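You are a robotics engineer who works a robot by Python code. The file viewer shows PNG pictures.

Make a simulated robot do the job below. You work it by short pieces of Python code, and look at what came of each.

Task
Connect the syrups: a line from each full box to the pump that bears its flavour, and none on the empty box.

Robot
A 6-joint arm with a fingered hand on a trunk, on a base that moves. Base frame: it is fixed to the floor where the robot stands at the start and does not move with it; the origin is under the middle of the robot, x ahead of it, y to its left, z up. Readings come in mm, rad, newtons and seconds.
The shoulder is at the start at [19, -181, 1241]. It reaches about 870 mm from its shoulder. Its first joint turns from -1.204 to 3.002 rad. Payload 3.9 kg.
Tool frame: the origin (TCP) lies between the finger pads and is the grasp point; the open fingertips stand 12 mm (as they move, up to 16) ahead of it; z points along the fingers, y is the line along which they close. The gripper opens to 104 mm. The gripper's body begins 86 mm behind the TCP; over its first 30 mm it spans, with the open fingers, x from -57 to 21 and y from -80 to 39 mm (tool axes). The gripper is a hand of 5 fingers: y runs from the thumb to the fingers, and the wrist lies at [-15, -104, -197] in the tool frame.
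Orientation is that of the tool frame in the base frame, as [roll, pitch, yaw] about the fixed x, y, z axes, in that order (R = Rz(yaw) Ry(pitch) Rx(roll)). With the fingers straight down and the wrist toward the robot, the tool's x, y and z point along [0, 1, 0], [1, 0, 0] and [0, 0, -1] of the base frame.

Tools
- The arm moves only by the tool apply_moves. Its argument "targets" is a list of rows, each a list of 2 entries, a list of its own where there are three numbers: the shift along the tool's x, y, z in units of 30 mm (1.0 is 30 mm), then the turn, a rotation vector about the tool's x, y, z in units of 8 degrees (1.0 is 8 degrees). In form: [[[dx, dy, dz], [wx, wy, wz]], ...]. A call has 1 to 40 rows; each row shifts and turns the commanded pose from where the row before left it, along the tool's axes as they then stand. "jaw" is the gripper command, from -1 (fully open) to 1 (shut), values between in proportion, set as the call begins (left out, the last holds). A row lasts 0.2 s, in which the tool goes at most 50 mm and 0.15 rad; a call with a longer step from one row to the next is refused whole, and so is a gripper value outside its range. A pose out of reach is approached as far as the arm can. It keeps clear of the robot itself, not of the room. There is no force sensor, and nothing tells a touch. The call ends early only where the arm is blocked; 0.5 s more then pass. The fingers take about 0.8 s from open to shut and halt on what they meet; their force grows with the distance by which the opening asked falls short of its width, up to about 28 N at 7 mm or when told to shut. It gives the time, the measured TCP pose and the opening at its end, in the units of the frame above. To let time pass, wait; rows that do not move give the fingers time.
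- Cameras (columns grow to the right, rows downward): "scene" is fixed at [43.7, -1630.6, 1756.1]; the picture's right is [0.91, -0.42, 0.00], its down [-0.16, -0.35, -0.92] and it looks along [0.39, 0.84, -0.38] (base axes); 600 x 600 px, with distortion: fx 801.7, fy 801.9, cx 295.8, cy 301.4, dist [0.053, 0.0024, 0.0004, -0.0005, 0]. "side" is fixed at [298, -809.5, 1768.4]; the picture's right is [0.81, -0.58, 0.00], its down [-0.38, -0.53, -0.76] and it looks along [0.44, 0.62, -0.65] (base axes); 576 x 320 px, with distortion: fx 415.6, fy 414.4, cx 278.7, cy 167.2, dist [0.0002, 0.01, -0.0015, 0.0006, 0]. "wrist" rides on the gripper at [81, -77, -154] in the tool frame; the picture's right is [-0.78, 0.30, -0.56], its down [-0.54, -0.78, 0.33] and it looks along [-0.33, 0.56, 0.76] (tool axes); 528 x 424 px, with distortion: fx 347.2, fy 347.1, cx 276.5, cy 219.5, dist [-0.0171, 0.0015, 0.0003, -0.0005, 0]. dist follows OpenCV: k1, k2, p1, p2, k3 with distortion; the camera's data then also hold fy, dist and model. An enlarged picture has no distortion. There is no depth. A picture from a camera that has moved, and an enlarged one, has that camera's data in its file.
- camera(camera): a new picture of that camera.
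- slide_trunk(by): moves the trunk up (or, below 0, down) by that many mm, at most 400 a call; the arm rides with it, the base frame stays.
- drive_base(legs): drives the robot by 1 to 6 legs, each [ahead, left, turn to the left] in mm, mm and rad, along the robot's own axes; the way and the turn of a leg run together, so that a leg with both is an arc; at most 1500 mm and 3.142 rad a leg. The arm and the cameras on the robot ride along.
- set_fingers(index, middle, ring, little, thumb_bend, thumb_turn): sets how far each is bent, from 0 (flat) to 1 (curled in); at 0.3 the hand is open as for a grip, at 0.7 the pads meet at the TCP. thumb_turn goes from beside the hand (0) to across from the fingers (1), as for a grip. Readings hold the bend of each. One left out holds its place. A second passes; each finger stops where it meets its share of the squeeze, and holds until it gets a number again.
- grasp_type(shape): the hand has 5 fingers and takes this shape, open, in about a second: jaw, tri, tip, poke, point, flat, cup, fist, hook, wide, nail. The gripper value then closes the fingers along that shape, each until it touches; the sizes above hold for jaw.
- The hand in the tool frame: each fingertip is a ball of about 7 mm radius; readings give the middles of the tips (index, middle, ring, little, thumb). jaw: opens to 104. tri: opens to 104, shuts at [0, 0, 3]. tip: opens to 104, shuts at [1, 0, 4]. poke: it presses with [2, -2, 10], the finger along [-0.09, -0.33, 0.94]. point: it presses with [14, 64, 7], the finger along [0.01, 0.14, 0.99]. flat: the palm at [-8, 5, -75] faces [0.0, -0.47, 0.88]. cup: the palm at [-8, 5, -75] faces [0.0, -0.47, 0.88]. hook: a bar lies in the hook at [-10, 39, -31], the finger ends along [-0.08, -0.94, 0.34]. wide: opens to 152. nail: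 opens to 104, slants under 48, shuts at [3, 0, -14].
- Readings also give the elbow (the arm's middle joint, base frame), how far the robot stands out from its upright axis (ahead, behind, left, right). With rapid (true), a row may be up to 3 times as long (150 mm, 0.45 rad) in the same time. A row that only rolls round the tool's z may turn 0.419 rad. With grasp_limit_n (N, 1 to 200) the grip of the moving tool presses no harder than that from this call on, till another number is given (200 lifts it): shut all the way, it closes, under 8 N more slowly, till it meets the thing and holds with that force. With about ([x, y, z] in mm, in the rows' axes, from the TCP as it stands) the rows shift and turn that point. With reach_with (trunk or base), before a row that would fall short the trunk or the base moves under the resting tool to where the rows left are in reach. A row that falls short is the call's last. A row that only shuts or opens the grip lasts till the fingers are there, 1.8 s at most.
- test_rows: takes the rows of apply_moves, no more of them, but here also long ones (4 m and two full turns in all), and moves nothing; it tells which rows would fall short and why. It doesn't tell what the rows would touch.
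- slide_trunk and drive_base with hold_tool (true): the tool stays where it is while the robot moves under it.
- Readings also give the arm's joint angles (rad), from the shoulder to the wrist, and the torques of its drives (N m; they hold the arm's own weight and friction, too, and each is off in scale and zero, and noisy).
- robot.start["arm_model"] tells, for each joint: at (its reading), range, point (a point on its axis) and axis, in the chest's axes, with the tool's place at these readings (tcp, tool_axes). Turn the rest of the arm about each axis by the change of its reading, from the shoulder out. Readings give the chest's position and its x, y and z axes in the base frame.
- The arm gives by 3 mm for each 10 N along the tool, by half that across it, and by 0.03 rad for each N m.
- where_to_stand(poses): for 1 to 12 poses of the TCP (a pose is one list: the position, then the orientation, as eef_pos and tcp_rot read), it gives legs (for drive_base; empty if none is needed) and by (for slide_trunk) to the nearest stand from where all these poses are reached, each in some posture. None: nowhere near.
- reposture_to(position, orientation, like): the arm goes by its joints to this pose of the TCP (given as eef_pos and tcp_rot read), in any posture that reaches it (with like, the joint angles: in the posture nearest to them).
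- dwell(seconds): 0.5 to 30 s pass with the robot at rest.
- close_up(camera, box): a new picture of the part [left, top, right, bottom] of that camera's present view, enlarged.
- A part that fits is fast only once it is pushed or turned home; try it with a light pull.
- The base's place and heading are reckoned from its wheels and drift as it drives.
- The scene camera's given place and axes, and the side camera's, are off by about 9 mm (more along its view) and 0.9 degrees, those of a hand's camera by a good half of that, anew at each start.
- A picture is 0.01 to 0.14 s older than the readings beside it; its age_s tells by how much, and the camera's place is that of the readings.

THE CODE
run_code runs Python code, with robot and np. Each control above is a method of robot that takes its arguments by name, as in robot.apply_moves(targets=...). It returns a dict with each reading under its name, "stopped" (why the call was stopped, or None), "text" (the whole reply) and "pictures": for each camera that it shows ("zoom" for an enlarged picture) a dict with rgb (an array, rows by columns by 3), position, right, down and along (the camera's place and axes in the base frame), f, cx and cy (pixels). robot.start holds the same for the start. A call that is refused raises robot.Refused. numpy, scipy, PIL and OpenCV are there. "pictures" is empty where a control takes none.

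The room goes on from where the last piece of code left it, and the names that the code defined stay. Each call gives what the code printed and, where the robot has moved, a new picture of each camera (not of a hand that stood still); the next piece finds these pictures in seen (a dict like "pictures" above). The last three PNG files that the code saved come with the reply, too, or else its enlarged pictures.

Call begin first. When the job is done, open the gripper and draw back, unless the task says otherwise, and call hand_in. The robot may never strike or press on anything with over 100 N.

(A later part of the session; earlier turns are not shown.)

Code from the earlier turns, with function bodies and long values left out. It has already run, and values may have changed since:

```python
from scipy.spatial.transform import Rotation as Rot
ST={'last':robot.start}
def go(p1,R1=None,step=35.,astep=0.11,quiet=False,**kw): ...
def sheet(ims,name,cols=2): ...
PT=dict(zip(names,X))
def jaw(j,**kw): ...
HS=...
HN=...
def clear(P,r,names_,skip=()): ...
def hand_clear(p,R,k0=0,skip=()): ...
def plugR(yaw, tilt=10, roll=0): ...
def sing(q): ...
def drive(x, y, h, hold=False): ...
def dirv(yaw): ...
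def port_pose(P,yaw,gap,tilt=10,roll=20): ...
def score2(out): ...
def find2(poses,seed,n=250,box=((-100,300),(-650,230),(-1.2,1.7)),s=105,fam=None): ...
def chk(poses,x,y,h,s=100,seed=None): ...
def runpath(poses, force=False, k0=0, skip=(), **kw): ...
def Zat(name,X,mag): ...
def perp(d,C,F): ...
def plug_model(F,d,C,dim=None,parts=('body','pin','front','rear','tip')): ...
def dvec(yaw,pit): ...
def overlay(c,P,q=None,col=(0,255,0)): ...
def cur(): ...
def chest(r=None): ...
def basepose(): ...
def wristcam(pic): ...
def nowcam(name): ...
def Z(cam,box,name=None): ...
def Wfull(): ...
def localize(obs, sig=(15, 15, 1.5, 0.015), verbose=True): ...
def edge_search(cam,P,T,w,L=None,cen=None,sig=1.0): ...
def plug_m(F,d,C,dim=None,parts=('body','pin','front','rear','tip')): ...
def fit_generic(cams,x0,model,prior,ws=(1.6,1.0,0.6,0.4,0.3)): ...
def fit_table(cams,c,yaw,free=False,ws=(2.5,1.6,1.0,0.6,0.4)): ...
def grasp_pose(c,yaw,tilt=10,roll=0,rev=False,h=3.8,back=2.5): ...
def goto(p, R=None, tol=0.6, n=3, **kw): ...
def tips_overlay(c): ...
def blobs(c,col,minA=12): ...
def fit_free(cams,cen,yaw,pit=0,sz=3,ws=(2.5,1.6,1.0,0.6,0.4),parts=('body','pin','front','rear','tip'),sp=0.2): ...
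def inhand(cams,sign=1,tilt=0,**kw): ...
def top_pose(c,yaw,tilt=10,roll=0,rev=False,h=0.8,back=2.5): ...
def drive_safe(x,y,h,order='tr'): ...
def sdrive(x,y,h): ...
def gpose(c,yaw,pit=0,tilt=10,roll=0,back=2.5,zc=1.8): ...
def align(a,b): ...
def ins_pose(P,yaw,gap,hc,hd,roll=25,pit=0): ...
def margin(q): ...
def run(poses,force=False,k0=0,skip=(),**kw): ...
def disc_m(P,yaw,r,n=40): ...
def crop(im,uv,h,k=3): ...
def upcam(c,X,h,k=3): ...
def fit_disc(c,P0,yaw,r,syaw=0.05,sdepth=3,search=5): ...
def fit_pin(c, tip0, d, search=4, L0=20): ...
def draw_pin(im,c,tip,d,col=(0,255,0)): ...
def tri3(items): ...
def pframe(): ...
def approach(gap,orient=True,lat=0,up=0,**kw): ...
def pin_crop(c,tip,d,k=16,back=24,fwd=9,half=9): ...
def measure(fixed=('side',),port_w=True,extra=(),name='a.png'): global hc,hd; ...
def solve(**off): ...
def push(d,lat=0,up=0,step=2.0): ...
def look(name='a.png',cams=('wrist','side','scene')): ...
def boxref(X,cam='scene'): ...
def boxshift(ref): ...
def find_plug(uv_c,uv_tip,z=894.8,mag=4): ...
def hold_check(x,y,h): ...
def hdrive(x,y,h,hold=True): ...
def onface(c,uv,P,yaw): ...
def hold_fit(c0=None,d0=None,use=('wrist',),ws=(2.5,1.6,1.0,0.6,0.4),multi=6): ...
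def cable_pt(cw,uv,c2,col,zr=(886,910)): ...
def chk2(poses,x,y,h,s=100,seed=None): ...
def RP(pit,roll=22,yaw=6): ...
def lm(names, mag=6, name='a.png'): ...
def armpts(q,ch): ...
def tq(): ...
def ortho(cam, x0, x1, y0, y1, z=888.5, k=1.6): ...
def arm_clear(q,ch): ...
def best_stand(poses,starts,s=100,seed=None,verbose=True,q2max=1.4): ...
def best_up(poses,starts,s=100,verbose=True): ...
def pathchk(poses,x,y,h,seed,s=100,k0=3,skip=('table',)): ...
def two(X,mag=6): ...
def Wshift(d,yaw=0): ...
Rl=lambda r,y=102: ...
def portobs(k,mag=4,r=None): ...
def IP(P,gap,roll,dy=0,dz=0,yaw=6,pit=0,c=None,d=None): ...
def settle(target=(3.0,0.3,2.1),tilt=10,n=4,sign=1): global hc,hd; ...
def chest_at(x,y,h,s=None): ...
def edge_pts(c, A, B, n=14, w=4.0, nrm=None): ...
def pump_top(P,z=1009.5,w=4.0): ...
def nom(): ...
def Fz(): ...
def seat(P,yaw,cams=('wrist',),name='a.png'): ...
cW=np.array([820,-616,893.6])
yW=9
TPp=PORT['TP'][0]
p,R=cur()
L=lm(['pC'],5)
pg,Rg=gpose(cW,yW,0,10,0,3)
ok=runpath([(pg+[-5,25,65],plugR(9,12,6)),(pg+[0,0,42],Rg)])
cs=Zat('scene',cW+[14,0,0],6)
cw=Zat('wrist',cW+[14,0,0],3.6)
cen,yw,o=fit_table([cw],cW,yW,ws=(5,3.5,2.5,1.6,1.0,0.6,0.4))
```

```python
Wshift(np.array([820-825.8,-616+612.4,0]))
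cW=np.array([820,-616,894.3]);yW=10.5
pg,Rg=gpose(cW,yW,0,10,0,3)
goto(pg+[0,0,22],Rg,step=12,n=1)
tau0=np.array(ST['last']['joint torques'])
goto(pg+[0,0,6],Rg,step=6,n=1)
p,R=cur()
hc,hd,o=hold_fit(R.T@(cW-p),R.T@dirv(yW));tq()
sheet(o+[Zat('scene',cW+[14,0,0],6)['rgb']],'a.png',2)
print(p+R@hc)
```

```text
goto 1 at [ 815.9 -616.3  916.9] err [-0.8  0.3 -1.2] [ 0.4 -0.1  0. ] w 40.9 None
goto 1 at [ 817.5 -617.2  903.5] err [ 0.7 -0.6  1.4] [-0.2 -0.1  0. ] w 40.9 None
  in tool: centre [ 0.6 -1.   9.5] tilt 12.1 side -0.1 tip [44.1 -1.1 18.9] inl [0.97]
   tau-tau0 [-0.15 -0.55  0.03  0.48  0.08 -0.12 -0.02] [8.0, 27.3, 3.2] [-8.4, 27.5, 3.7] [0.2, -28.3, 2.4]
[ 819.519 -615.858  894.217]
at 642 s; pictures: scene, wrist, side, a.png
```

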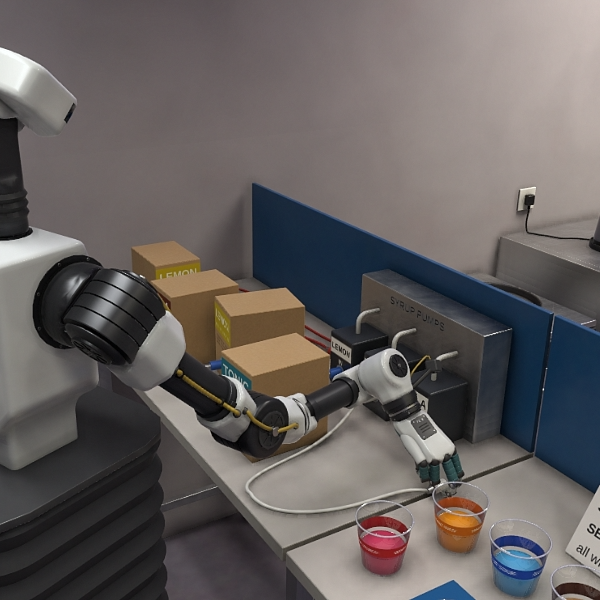

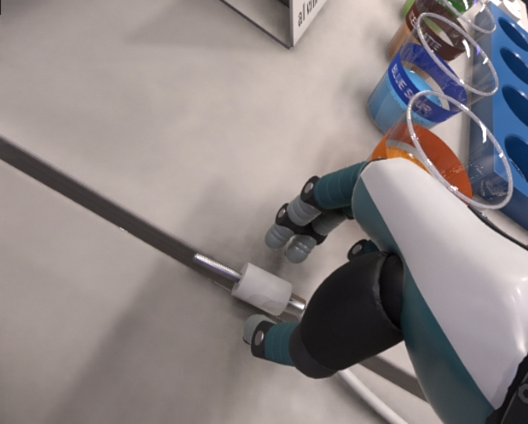

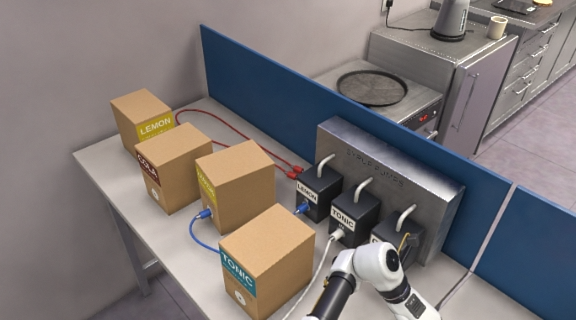

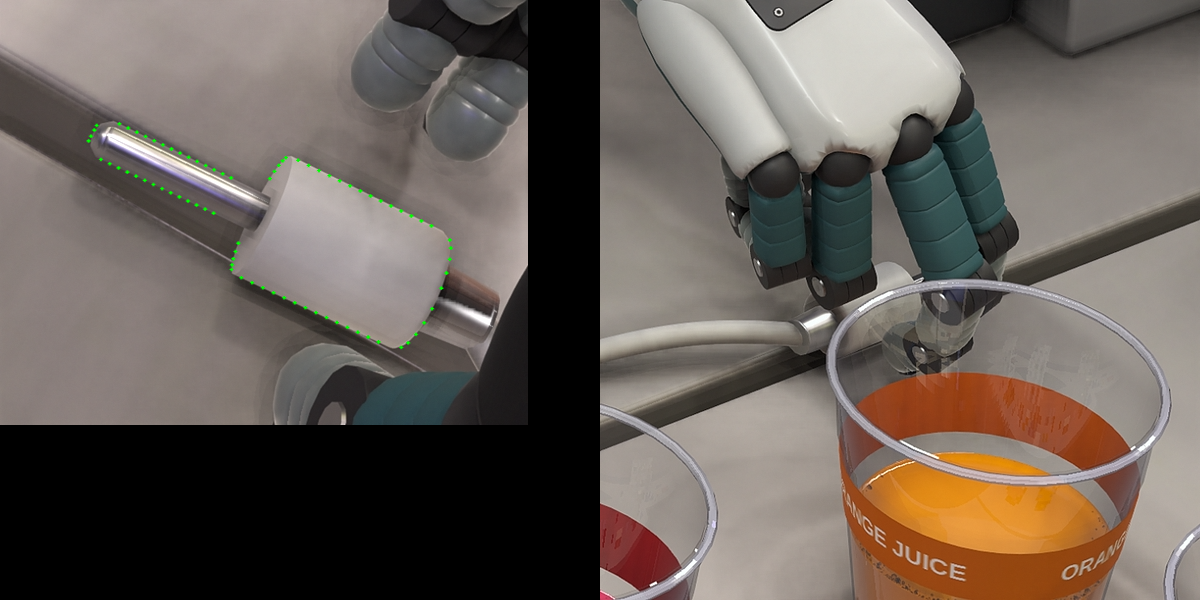

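```python
p,R=cur();tau0=np.array(ST['last']['joint torques'])
e=hc-np.array([3.2,0.3,4.0]);go(p+R@e,R,step=2.5,quiet=True);hc=np.array([3.2,0.3,4.0])
hc,hd,o=hold_fit(hc,hd,multi=4);tq();print(cur()[0])
for k in range(4):
    if hc[2]<=1.6:break
    p,R=cur();e=np.clip(hc-np.array([3.2,0.3,1.2]),-1.5,1.2);go(p+R@e,R,step=1.5,quiet=True)
    hc,hd,o=hold_fit(hc-e,hd,multi=4);tq();print(cur()[0])
    if abs(ST['last']['joint torques'][5]-tau0[5])>0.6:break
sheet(o+[Zat('scene',cW+[14,0,0],6)['rgb']],'a.png',2)
```

```text
in tool: centre [ 3.5 -0.1  4.4] tilt 12.2 side -0.1 tip [46.9 -0.1 13.7] inl [0.96]
   tau-tau0 [-1.19  0.02 -0.23 -0.12 -0.07  0.02  0.06] [8.0, 27.3, 3.2] [-8.4, 27.5, 3.7] [0.2, -28.3, 2.4]
[ 816.166 -617.283  898.011]
  in tool: centre [3.6 0.5 3.4] tilt 12.1 side -0.1 tip [47.1  0.4 12.8] inl [0.95]
   tau-tau0 [-0.58 -0.29  0.02 -0.21 -0.1  -0.03  0.04] [8.0, 27.3, 3.2] [-8.4, 27.5, 3.7] [0.2, -28.3, 2.4]
[ 816.607 -615.567  896.411]
  in tool: centre [3.5 0.5 2.2] tilt 12.1 side -0.1 tip [46.9  0.5 11.6] inl [0.96]
   tau-tau0 [-0.13  0.22  0.04 -0.41  0.02  0.05  0.01] [8.0, 27.3, 3.2] [-8.4, 27.5, 3.7] [0.2, -28.3, 2.4]
[ 815.935 -616.391  895.111]
  in tool: centre [3.  0.5 1.4] tilt 12.1 side -0.1 tip [46.5  0.4 10.8] inl [0.97]
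   tau-tau0 [-1.    0.79 -0.13 -0.15  0.1   0.   -0.04] [8.0, 27.3, 3.2] [-8.4, 27.5, 3.7] [0.2, -28.3, 2.4]
[ 816.614 -615.767  893.811]
at 645 s; pictures: scene, wrist, side, a.png
```

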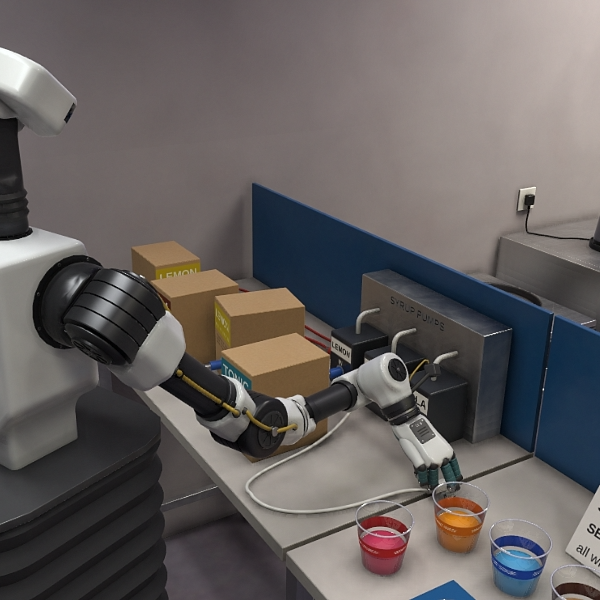

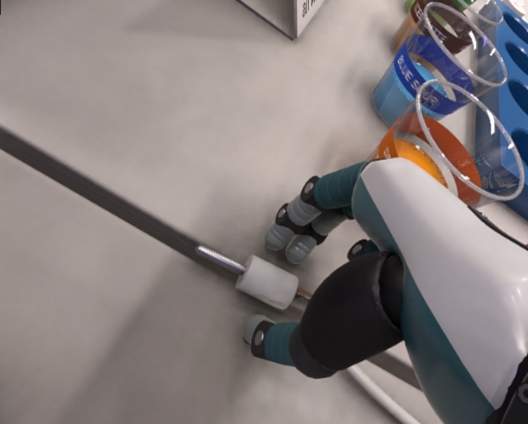

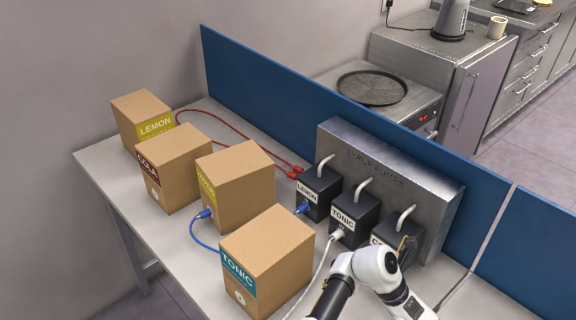

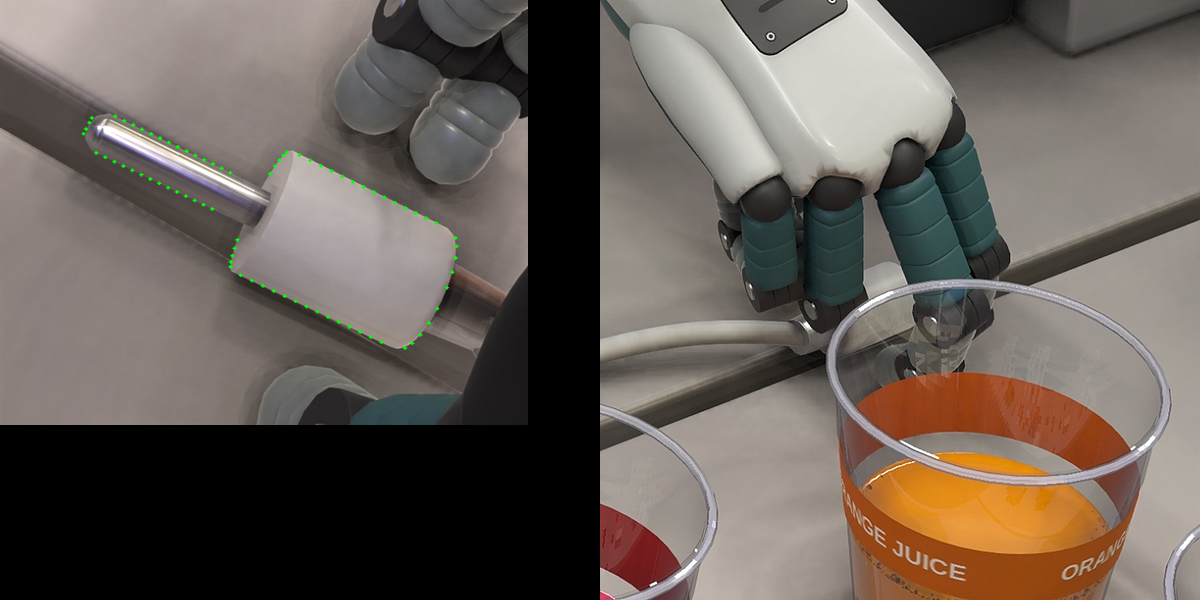

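```python
p,R=cur();go(p+[0,0,-0.6],R,step=1.5,quiet=True)
hc,hd,o=hold_fit(hc,hd,multi=4);tq();print(cur()[0])
jaw(1.0,grasp_limit_n=18);tq()
hc,hd,o2=hold_fit(hc,hd,multi=6)
sheet(o+o2,'a.png',2)
```

```text
in tool: centre [2.6 0.1 1.6] tilt 11.9 side -0.3 tip [46.1 -0.1 10.7] inl [0.95]
   tau-tau0 [-1.37 -1.5  -0.04 -1.27  0.62  0.36  0.05] [7.9, 27.0, 4.8] [-8.4, 27.5, 3.7] [0.2, -28.3, 2.4]
[ 816.921 -615.957  893.811]
jaw 1.0 w 17.9 [0.64, 0.65, 0.96, 0.98, 0.63, 1.0] [[8.4, 13.5, 4.1], [-8.5, 15.5, 2.7], [-24.6, -7.8, -57.5], [-35.7, -7.4, -64.2], [-0.3, -15.9, 2.1]]
   tau-tau0 [-2.47 -0.95 -0.08 -0.97  0.56 -0.1  -0.03] [8.4, 13.5, 4.1] [-8.5, 15.5, 2.7] [-0.3, -15.9, 2.1]
  in tool: centre [2.  0.8 1.4] tilt 9.8 side -0.8 tip [45.8  0.2  9. ] inl [0.82]
at 648 s; pictures: scene, wrist, side, a.png
```

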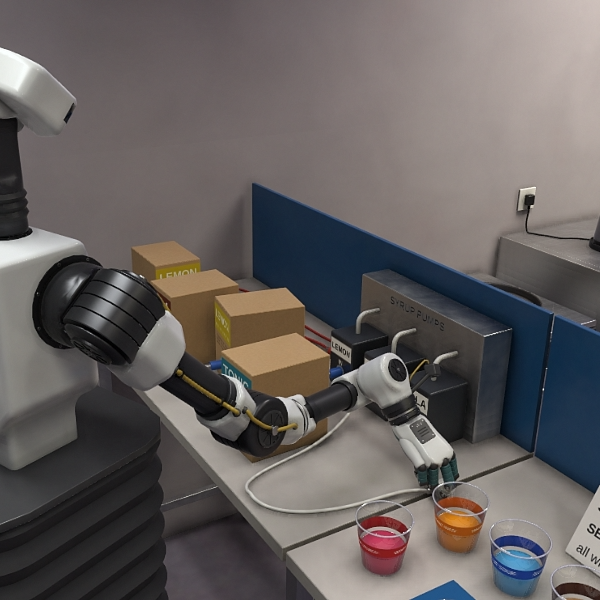

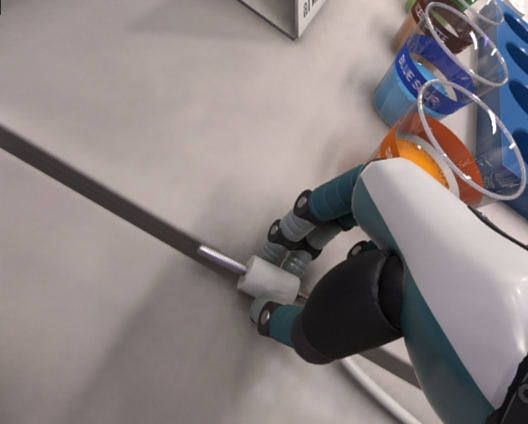

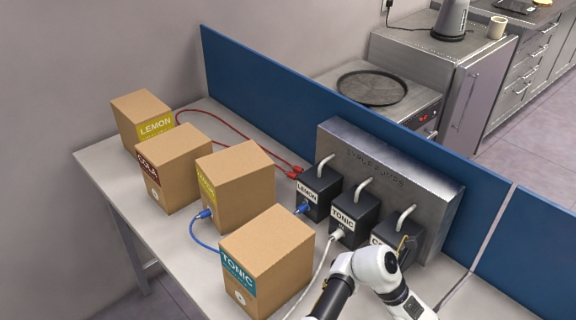

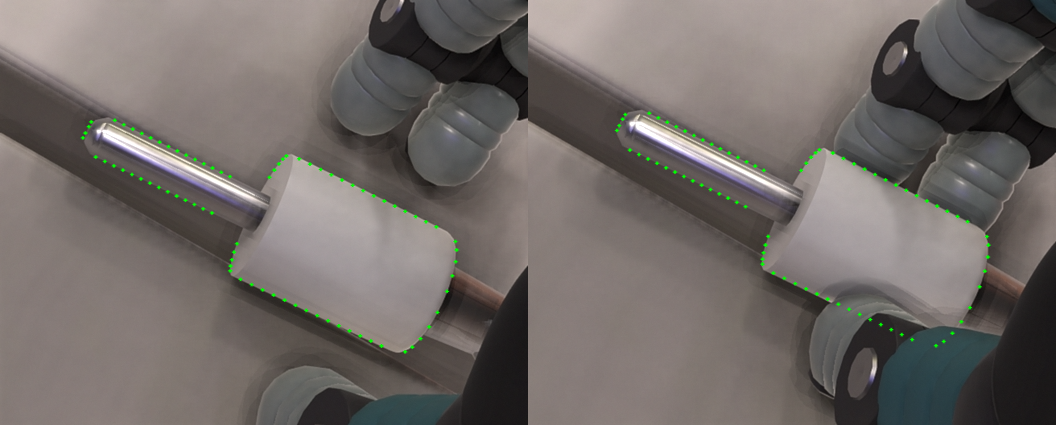

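```python
p,R=cur()
go(p+[0,0,2],R,step=1,quiet=True);tq();print(ST['last']['grip_width'])
hc,hd,o1=hold_fit(hc,hd,multi=4)
go(p+[0,0,10],R,step=2,quiet=True);tq();print(ST['last']['grip_width'])
hc,hd,o2=hold_fit(hc,hd,multi=4)
sheet(o1+o2,'a.png',2)
```

```text
tau-tau0 [-0.95  0.54 -0.01 -0.03  0.05 -0.08 -0.03] [8.4, 13.5, 4.1] [-8.0, 13.5, 3.8] [-0.3, -15.9, 2.1]
16.4
  in tool: centre [2.3 0.7 1.1] tilt 10.1 side -1.9 tip [46.1 -0.7  8.9] inl [0.78]
   tau-tau0 [-1.12 -0.21 -0.14 -0.19 -0.04 -0.04 -0.01] [8.4, 13.5, 4.1] [-8.0, 13.5, 3.8] [-0.3, -15.9, 2.1]
16.4
  in tool: centre [2.  1.1 1.8] tilt 9.1 side -2.5 tip [45.9 -0.8  8.8] inl [0.71]
at 651 s; pictures: scene, wrist, side, a.png
```

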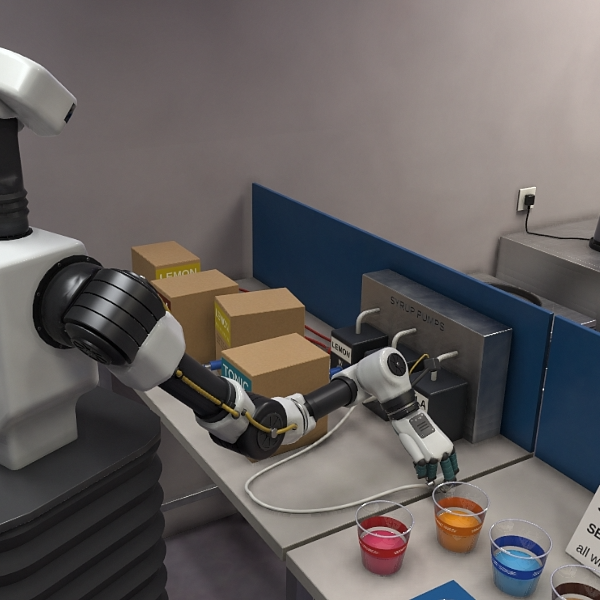

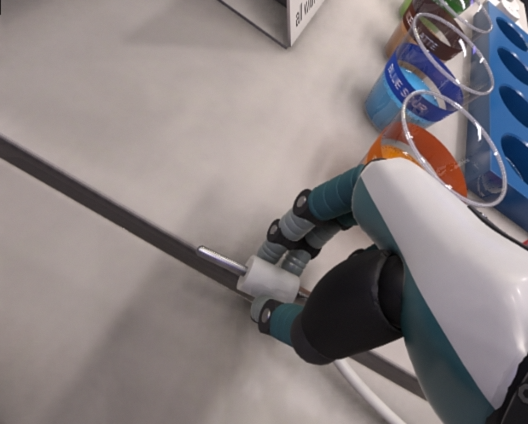

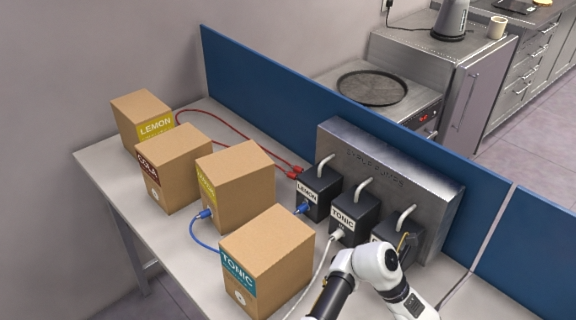

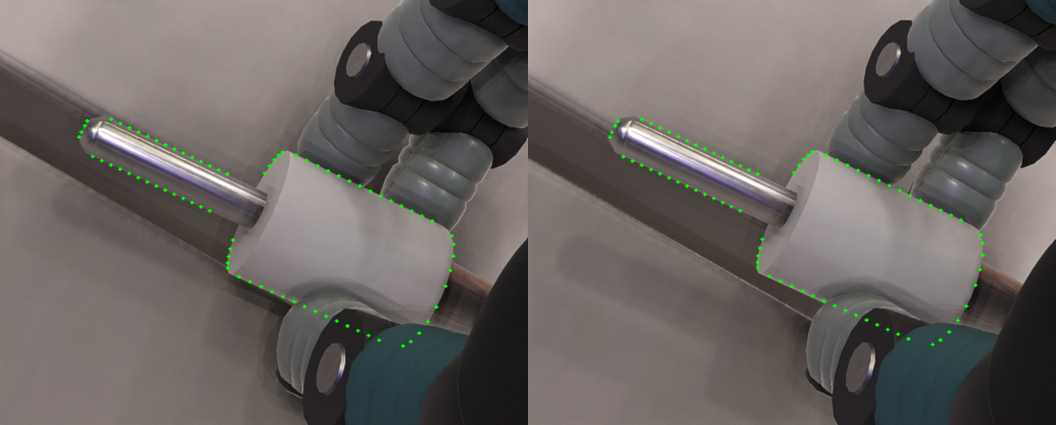

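```python
hc_,hd_=hc.copy(),hd.copy()
p,R=cur()
ok=runpath([(p+[-3,4,22],R),(np.array([780,-560,950]),plugR(8,11,8))],k0=3)
hc,hd,o=hold_fit(hc,hd,multi=4);sheet(o,'a.png',1)
p,R=cur();b=basepose()
drive_safe(b[0]-240,b[1]+10,b[2])
Rq=IP(TPp,30,20,yaw=7)[1]
for st,pp in [((-100,-520,0.5),[520,-545,950]),((-100,-520,0.5),[450,-490,950]),((-110,-300,0.46),[450,-490,950]),((-110,-300,0.46),[445,-380,945]),((-110,-6,0.46),[445,-380,945]),((-110,-150,0.46),[445,-380,945])]:
    chk2([(np.array(pp),Rq)],*st,seed=ST['last']['joint angles'])
```

```text
[ 780. -560.  950.] err 0.0 marg 0.25 sing 99 [ 0.61  0.02  1.15 -0.53 -1.76  1.9 ] (38.2, 'pipM', 'cups') (42.7, 'fore', 'tonic')
t 651.7 pos [ 759.6 -560.6  951.5] rot [-3.    -0.19   0.077] w 16.4 stop None
   err [0.16  0.106 1.911] [0.609, 0.014, 0.0, 1.155, -0.536, -1.766, 1.906]
  in tool: centre [2.  1.4 2.3] tilt 8.6 side -2.1 tip [45.9 -0.2  8.9] inl [0.86]
drive check [(53.4, 'tm', 'table'), (24.7, 'fore', 'tonic')] 81
stand -100 -520 0.5 base 326
    [ 520 -545  950] e 0.0 [ 0.58  0.07  1.27 -0.27 -1.85  1.95] (98.3, 'fore', 'tonic') 122 0.16
stand -100 -520 0.5 base 326
    [ 450 -490  950] e 0.0 [ 0.47 -0.13  1.45 -0.46 -1.93  1.96] (140.6, 'fore', 'tonic') 143 0.08
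stand -110 -300 0.46 base 391
    [ 450 -490  950] e 0.0 [ 0.22  0.44  1.74  0.12 -1.95  1.97] (141.3, 'fore', 'tonic') 97 0.06
stand -110 -300 0.46 base 391
    [ 445 -380  945] e 0.0 [ 0.36  0.09  1.61 -0.25 -1.95  1.89] (127.3, 'fore', 'tonic') 134 0.05
stand -110 -6 0.46 base 212
    [ 445 -380  945] e 0.0 [-0.32  1.23  1.72  0.86 -1.37  2.25] (145.9, 'fore', 'tonic') 30 0.64
stand -110 -150 0.46 base 355
    [ 445 -380  945] e 0.0 [ 0.12  0.59  1.78  0.28 -1.89  2.04] (135.2, 'fore', 'tonic') 84 0.12
at 652 s; pictures: scene, wrist, side, a.png
```

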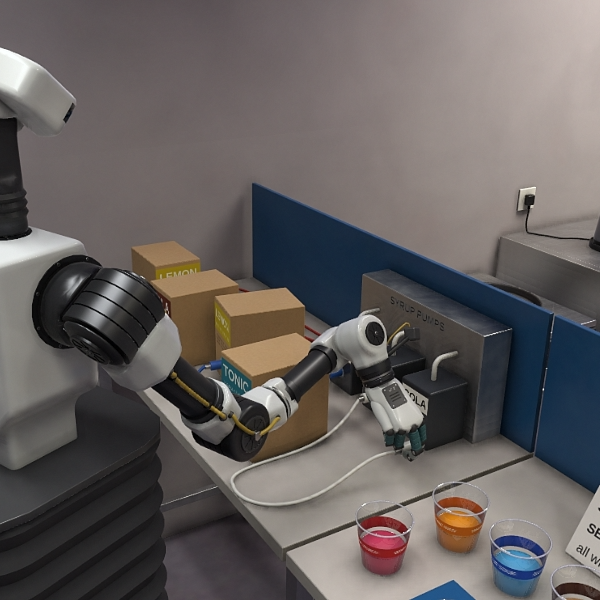

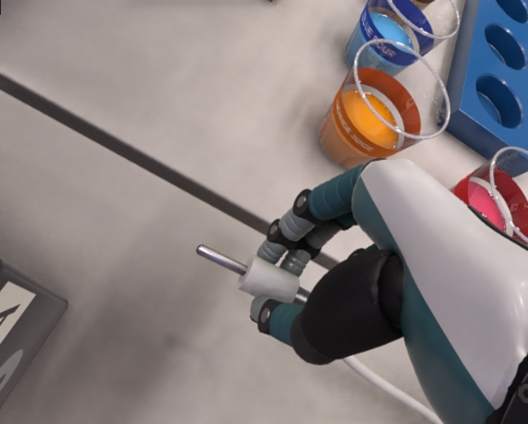

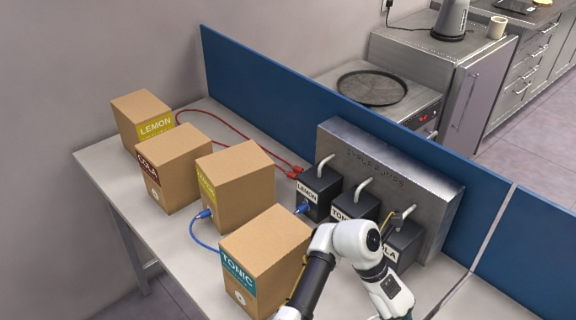

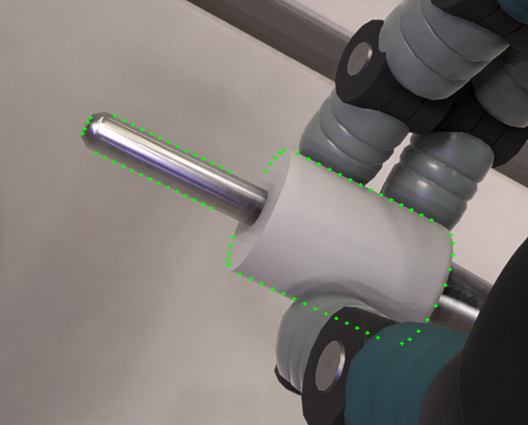

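```python
b=basepose()
sdrive(b[0]-150,b[1]-10,b[2])
print(ST['last']['grip_width'],cur()[0])
```

```text
drive check [(53.4, 'tm', 'table'), (35.2, 'fore', 'tonic')] 81
t 653.8 pos [ 610.5 -566.2  952. ] rot [-3.    -0.189  0.079] w 16.4 stop None
  base [  -6.912 -545.404    0.515]
16.4 [ 631.343 -570.647  952.411]
at 654 s; pictures: scene, wrist, side
```

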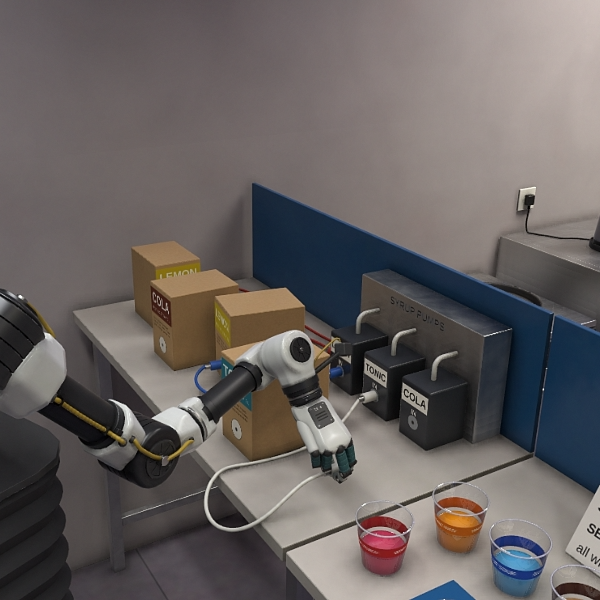

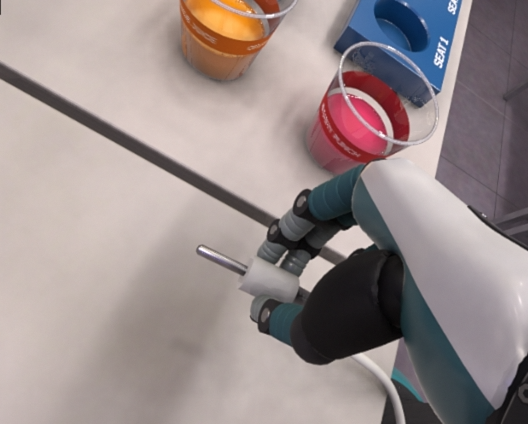

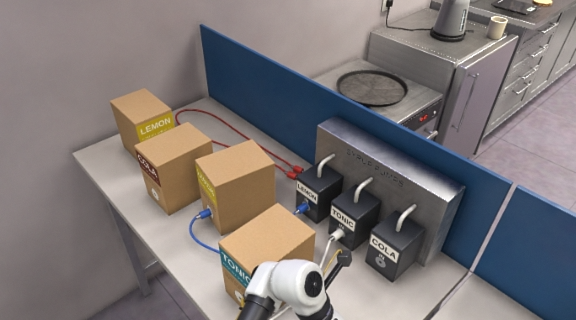

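```python
b=basepose()
sdrive(-150,-510,b[2])
print(ST['last']['grip_width'],cur()[0])
Rq=IP(TPp,30,20,yaw=7)[1]
hold_check(-130,-330,0.46)
drive_safe(-185,-360,b[2])
```

```text
drive check [(53.9, 'tm', 'table'), (34.7, 'fore', 'tonic')] 231
t 656.0 pos [ 470.7 -525.8  949.8] rot [-3.002 -0.189  0.079] w 16.4 stop None
  base [-141.819 -507.046    0.508]
t 656.7 pos [ 459.7 -529.5  952.5] rot [-3.    -0.19   0.079] w 16.3 stop None
  base [-155.373 -508.616    0.51 ]
16.3 [ 479.364 -539.184  952.911]
hold check err 0.0 marg 0.20 sing 114 base 382 (114.5, 'fore', 'tonic') [ 0.34  0.36  1.51 -0.2  -1.8   1.8 ]
drive check [(55.7, 'tm', 'table'), (122.2, 'fore', 'tonic')] 383
at 657 s; pictures: scene, wrist, side
```

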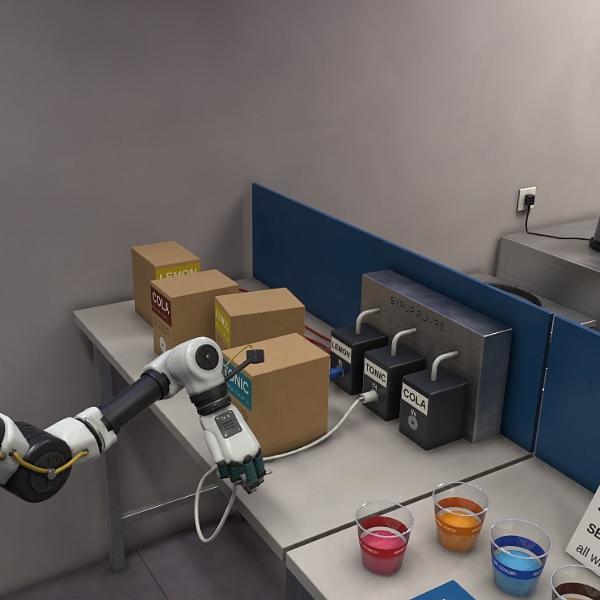

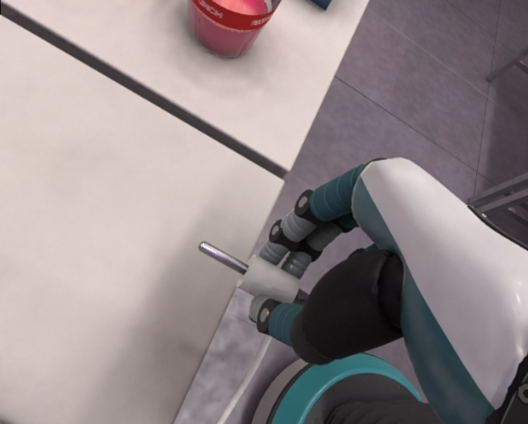

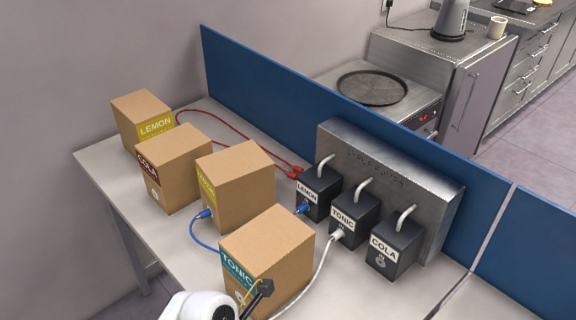

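```python
b=basepose()
sdrive(-200,-340,b[2])
print(ST['last']['grip_width'],cur()[0])
hc,hd,o=hold_fit(hc,hd,multi=4)
L=lm(['TP','TbFL','TbFR','TtFR'],5)
```

```text
drive check [(55.7, 'tm', 'table'), (122.2, 'fore', 'tonic')] 383
t 658.9 pos [ 423.4 -361.   951.2] rot [-3.    -0.189  0.077] w 16.2 stop None
  base [-198.725 -343.016    0.508]
16.2 [ 437.259 -372.04   951.611]
  in tool: centre [2.  0.4 0.8] tilt 12.0 side 1.1 tip [45.5  1.2 10.1] inl [0.86]
TP [265.2 212. ] px/mm 7.8
TbFL [ 87.2 212.4] px/mm 6.5
TbFR [264.9 212.9] px/mm 6.3
TtFR not in view [130.849 -84.419]
at 659 s; pictures: scene, wrist, side, a.png
```

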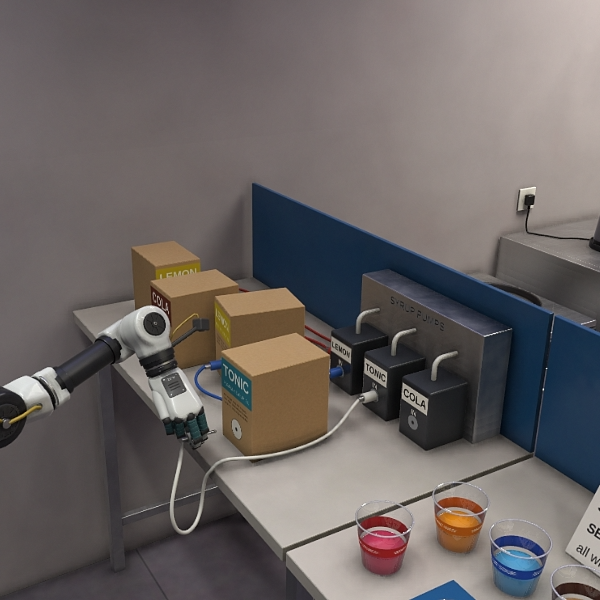

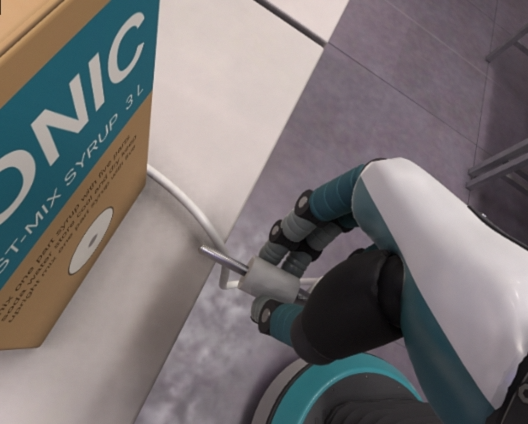

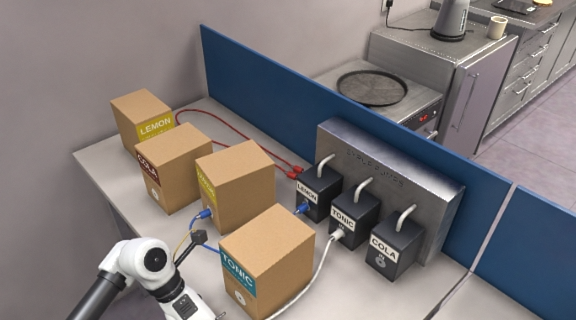

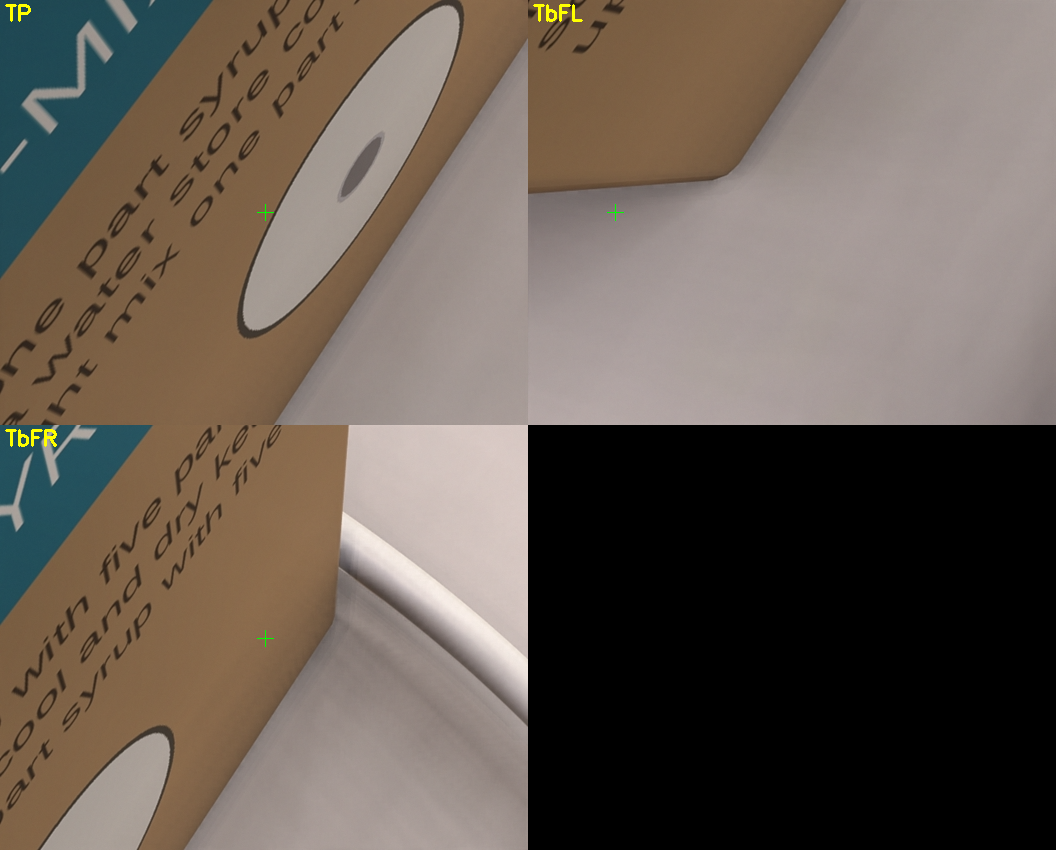

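```python
localize([(L['TP'][0],np.array([352,168.]),PT['TP']),(L['TbFL'][0],np.array([204,177.]),PT['TbFL']),(L['TbFR'][0],np.array([334,200.]),PT['TbFR'])],sig=(30,30,3,0.03))
print(cur()[0],basepose())
hc_,hd_=hc.copy(),hd.copy()
for roll in (15,20,25,30):
    print(roll,[hand_clear(*IP(TPp,g,roll,yaw=7),3) for g in (20,-30)],clear((lambda p,R:(HS[:,:3]@R.T+p)[[i for i,n in enumerate(HN) if n=='cam']])(*IP(TPp,-32,roll,yaw=7)),HS[[i for i,n in enumerate(HN) if n=='cam'],3],['cam']*9))
poses=[IP(TPp,40,25,yaw=7),IP(TPp,-32,25,yaw=7)]
for st in [(-110,-6,0.46),(-150,-150,0.46),(-180,-250,0.46),(-200,-340,0.5),(-160,-100,0.4)]:
    chk2(poses,*st,seed=ST['last']['joint angles'])
```

```text
loc shift [ 5.2 10.   0.7] yaw -0.87 res mm [ 1.9  1.7 -1.  -0.6 -0.7 -1.1]
[ 442.467 -361.994  952.341] [-193.005 -323.356    0.492]
15 [(31.9, 'cam', 'tonic'), (-0.3, 'pipI', 'tonic')] (27.7, 'cam', 'tonic')
20 [(33.8, 'cam', 'tonic'), (-0.3, 'pipI', 'tonic')] (29.7, 'cam', 'tonic')
25 [(32.8, 'pipM', 'table'), (-0.3, 'pipI', 'tonic')] (30.3, 'cam', 'tonic')
30 [(28.3, 'pipM', 'table'), (-0.3, 'pipI', 'tonic')] (29.4, 'cam', 'tonic')
stand -110 -6 0.46 base 212
    [ 451. -343.  928.] e 0.0 [-0.27  1.1   1.73  0.78 -1.33  2.21] (143.8, 'fore', 'tonic') 46 0.68
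    [ 523. -335.  928.] e 0.0 [ 0.21  0.8   1.37  0.53 -1.5   1.86] (61.9, 'fore', 'tonic') 79 0.51
stand -150 -150 0.46 base 351
    [ 451. -343.  928.] e 0.0 [ 0.25  0.48  1.59  0.22 -1.73  1.95] (130.9, 'fore', 'tonic') 107 0.27
    [ 523. -335.  928.] e 0.0 [ 0.53  0.41  1.19  0.12 -1.61  1.82] (60.4, 'fore', 'tonic') 98 0.4
stand -180 -250 0.46 base 447
    [ 451. -343.  928.] e 0.0 [ 0.48  0.21  1.36 -0.07 -1.72  1.9 ] (128.1, 'fore', 'tonic') 123 0.29
    [ 523. -335.  928.] e 0.0 [ 0.75  0.21  0.88 -0.1  -1.52  1.86] (62.3, 'fore', 'tonic') 78 0.46
stand -200 -340 0.5 base 467
    [ 451. -343.  928.] e 0.0 [ 0.62  0.08  1.14 -0.2  -1.66  1.97] (131.8, 'fore', 'tonic') 109 0.33
    [ 523. -335.  928.] e 0.0 [ 0.97  0.11  0.49 -0.2  -1.36  1.99] (67.6, 'fore', 'tonic') 37 0.36
stand -160 -100 0.4 base 300
    [ 451. -343.  928.] e 0.0 [ 0.31  0.51  1.48  0.25 -1.67  1.85] (125.7, 'fore', 'tonic') 105 0.34
    [ 523. -335.  928.] e 0.0 [ 0.62  0.43  1.04  0.12 -1.52  1.72] (56.1, 'fore', 'tonic') 84 0.48
at 659 s; pictures: none, as the robot has not moved
```

```python
p,R=cur()
ok=hdrive(-165,-220,0.48)
print(cur()[0]-p)
if ok:
    G=dict(P=np.array([537.6,-333.1,927.4]),yaw=7,r=20.1,tipoff=np.array([-0.2,0.2,1.5]))
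    ok=runpath([IP(G['P'],40,22,yaw=7,dz=4)],k0=3)
    L=lm(['TP','TbFL','TbFR'],5)
    hc,hd,o=hold_fit(hc,hd,multi=4)
```

```text
hold check err 0.0 marg 0.17 sing 114 base 418 (135.0, 'fore', 'tonic') [ 0.4   0.22  1.47 -0.34 -1.84  1.82]
  base [-162.33 -224.14    0.48] tool [ 439.7 -363.3  951.6] None
[-2.774 -1.354 -0.7  ]
[ 452. -344.  932.] err 0.0 marg 0.18 sing 122 [ 0.38  0.29  1.48 -0.04 -1.77  1.91] (44.2, 'pipM', 'table') (129.6, 'fore', 'tonic')
t 662.9 pos [ 434.3 -341.8  930.9] rot [-2.752 -0.2    0.038] w 15.6 stop None
   err [1.379 0.937 0.148] [0.386, 0.281, 0.0, 1.485, -0.052, -1.782, 1.913]
TP [264.8 212.4] px/mm 8.5
TbFL [265.4 211.4] px/mm 6.8
TbFR [264.4 213.1] px/mm 6.8
  in tool: centre [0.9 0.6 2.3] tilt 10.6 side -1.9 tip [44.6 -0.9 10.5] inl [0.89]
at 663 s; pictures: scene, wrist, side, a.png
```

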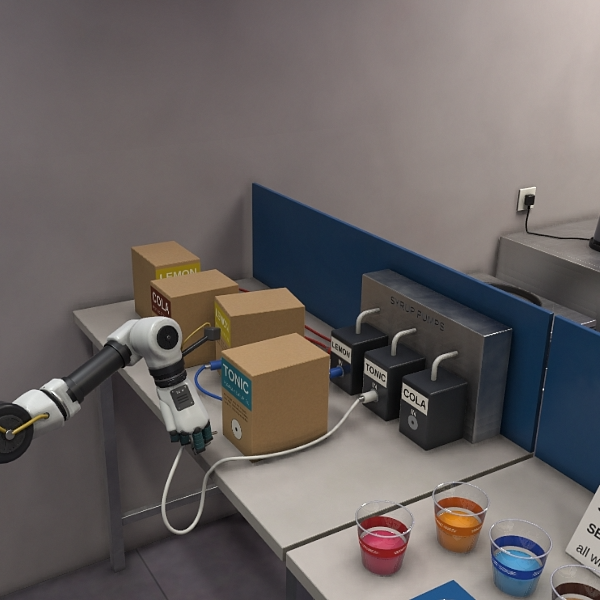

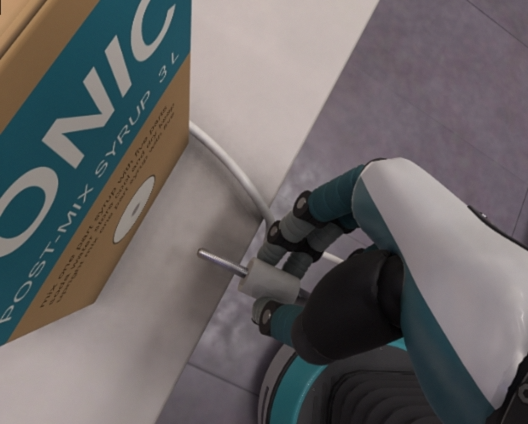

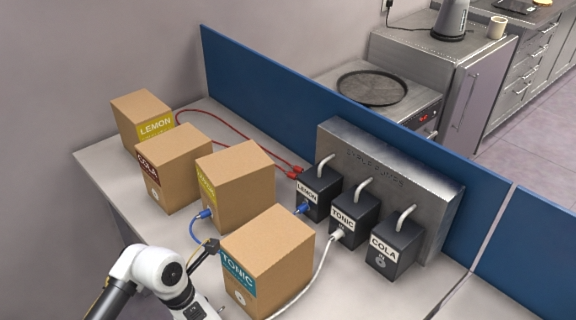

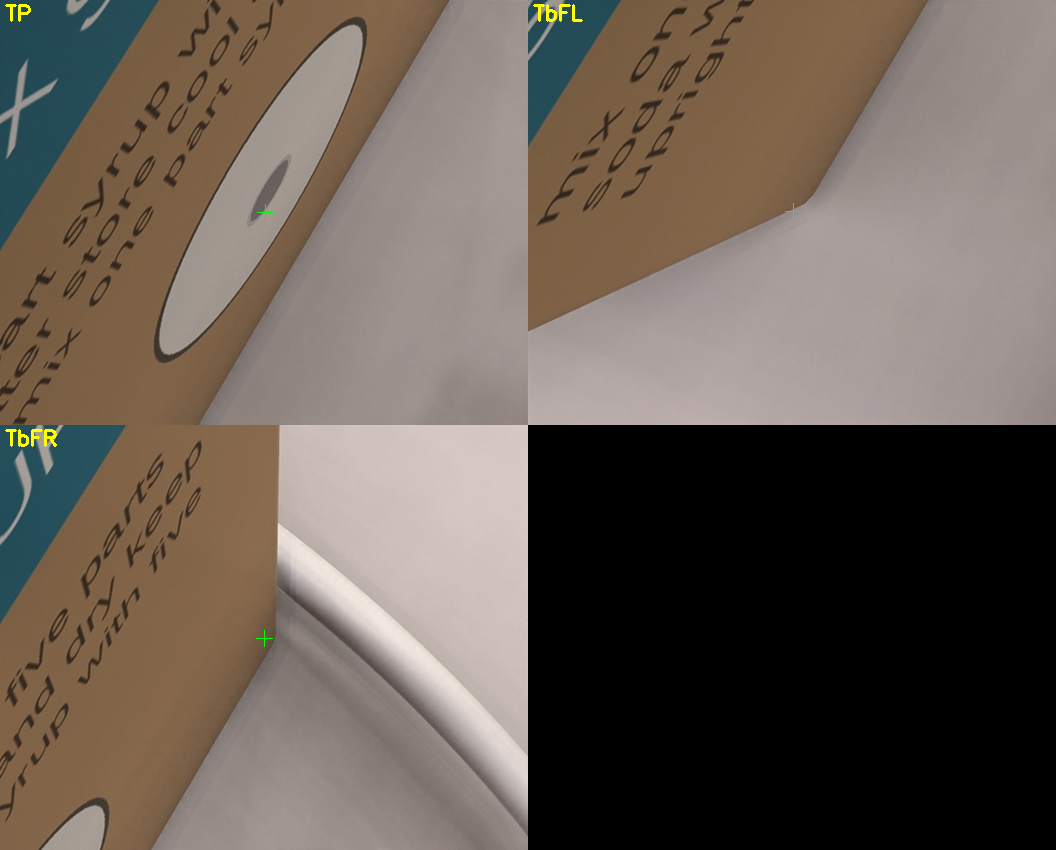

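```python
localize([(L['TP'][0],np.array([261,190.]),PT['TP']),(L['TbFL'][0],np.array([281,203.]),PT['TbFL']),(L['TbFR'][0],np.array([276,212.]),PT['TbFR'])],sig=(10,10,2,0.02))
hc_,hd_=hc.copy(),hd.copy()
goto(*IP(G['P'],18,22,yaw=7,dz=1),step=8,n=1)
measure(fixed=('scene',),port_w=True,extra=('side',))
```

```text
loc shift [0.  1.6 0.4] yaw -0.00 res mm [ 1.6  1.3 -0.9 -0.4 -0.7 -0.9]
goto 1 at [ 474.1 -340.6  930.2] err [-0.2  0.5 -0.3] [-0.2 -0.1  0.1] w 16.0 None
  in tool: centre [ 1.5 -0.   1.2] tilt 11.3 side -1.0 tip [45.1 -0.8  9.9] inl [0.85]
  port by wrist [ 539.02 -333.55  928.49] yaw 7.09 1.0
   scene port [ 538.01 -333.56  927.38] 0.9833333333333333
at 664 s; pictures: scene, wrist, side, a.png, b.png
```

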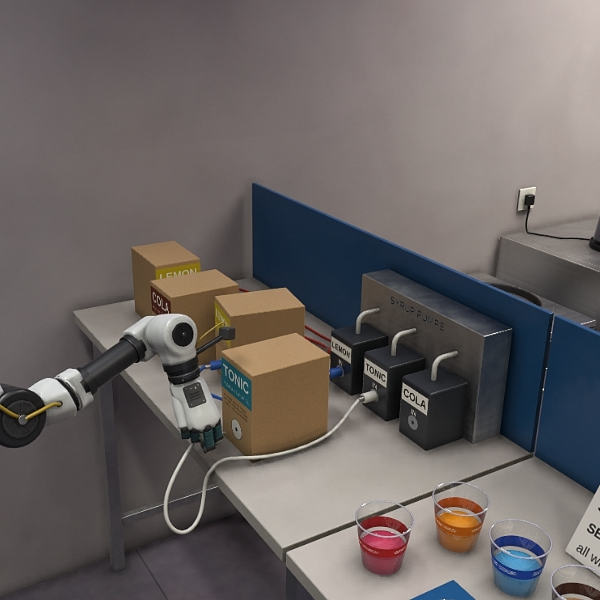

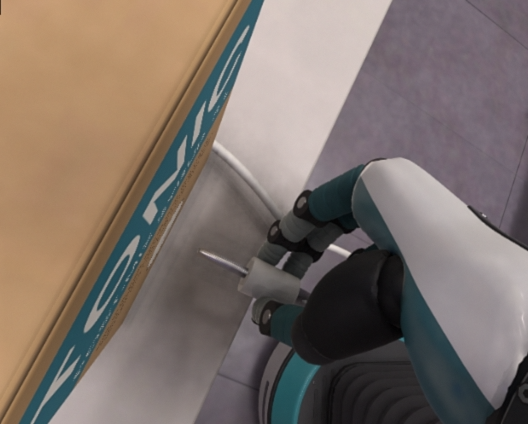

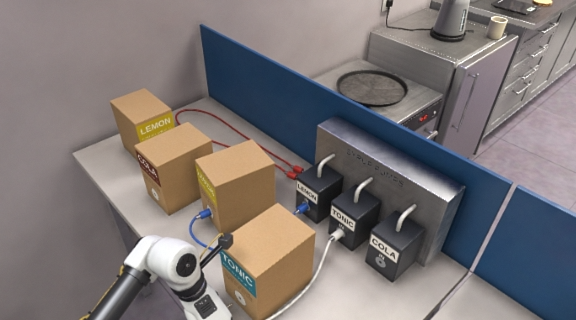

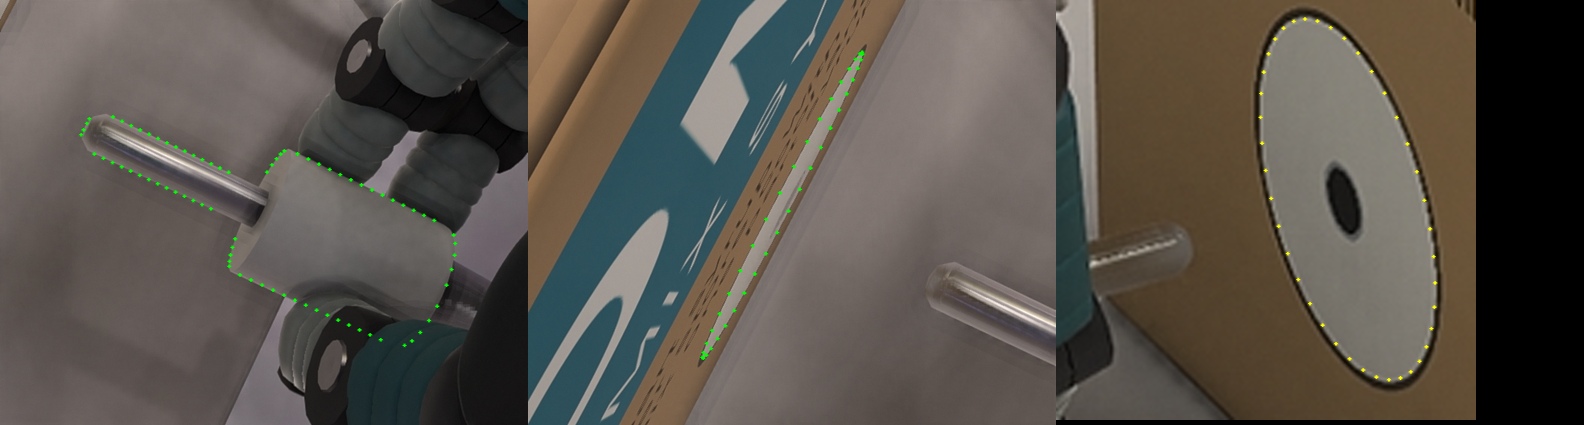

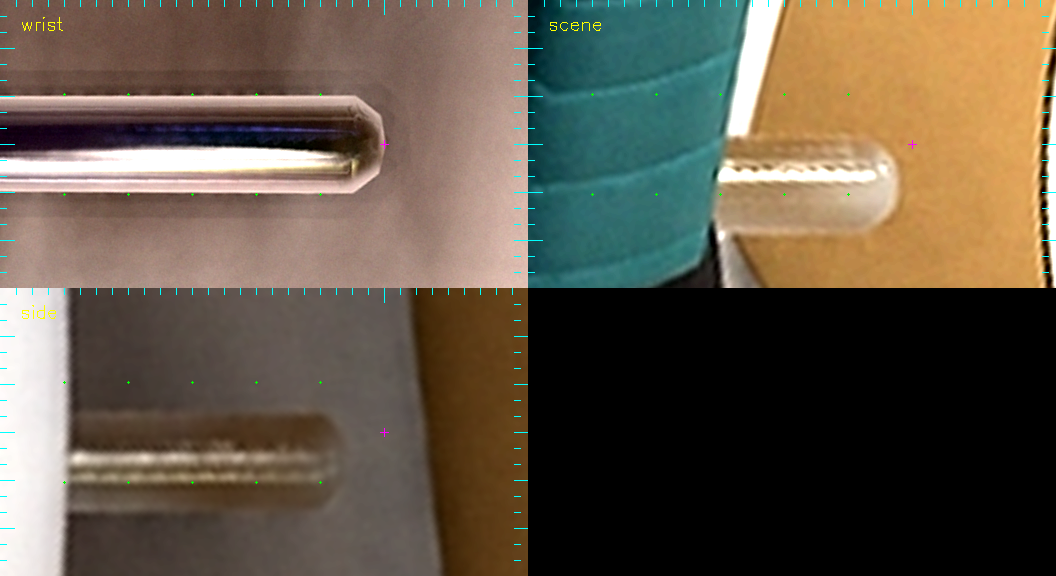

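```python
solve(scene=(-0.9,2.55),side=(-2.6,1.8))
approach(8)
measure(fixed=('scene',),port_w=False,extra=('side',))
```

```text
with side [ 519.09 -334.8   925.43]
  port tri [ 538.6  -333.43  927.22] [0.5 0.5]
  tip tri [ 519.66 -335.    927.19] [0.22 0.22] off from wrist [-0.3  0.  -1.5]
  >> tip-port (along,left,up) [-18.99   0.75  -0.03]  pin angle (left,up) deg [-0.4 -0.9]
goto 1 at [ 485.7 -341.   929.9] err [ 0.6 -0.6  0.4] [0.1 0.3 0. ] w 16.1 None
  predicted tip-port [-7.48 -0.68  0.14]
  in tool: centre [1.5 0.  1.1] tilt 11.1 side -0.9 tip [45.2 -0.7  9.7] inl [0.84]
   scene port [ 538.04 -333.48  927.33] 0.9666666666666667
at 665 s; pictures: scene, wrist, side, a.png, b.png
```

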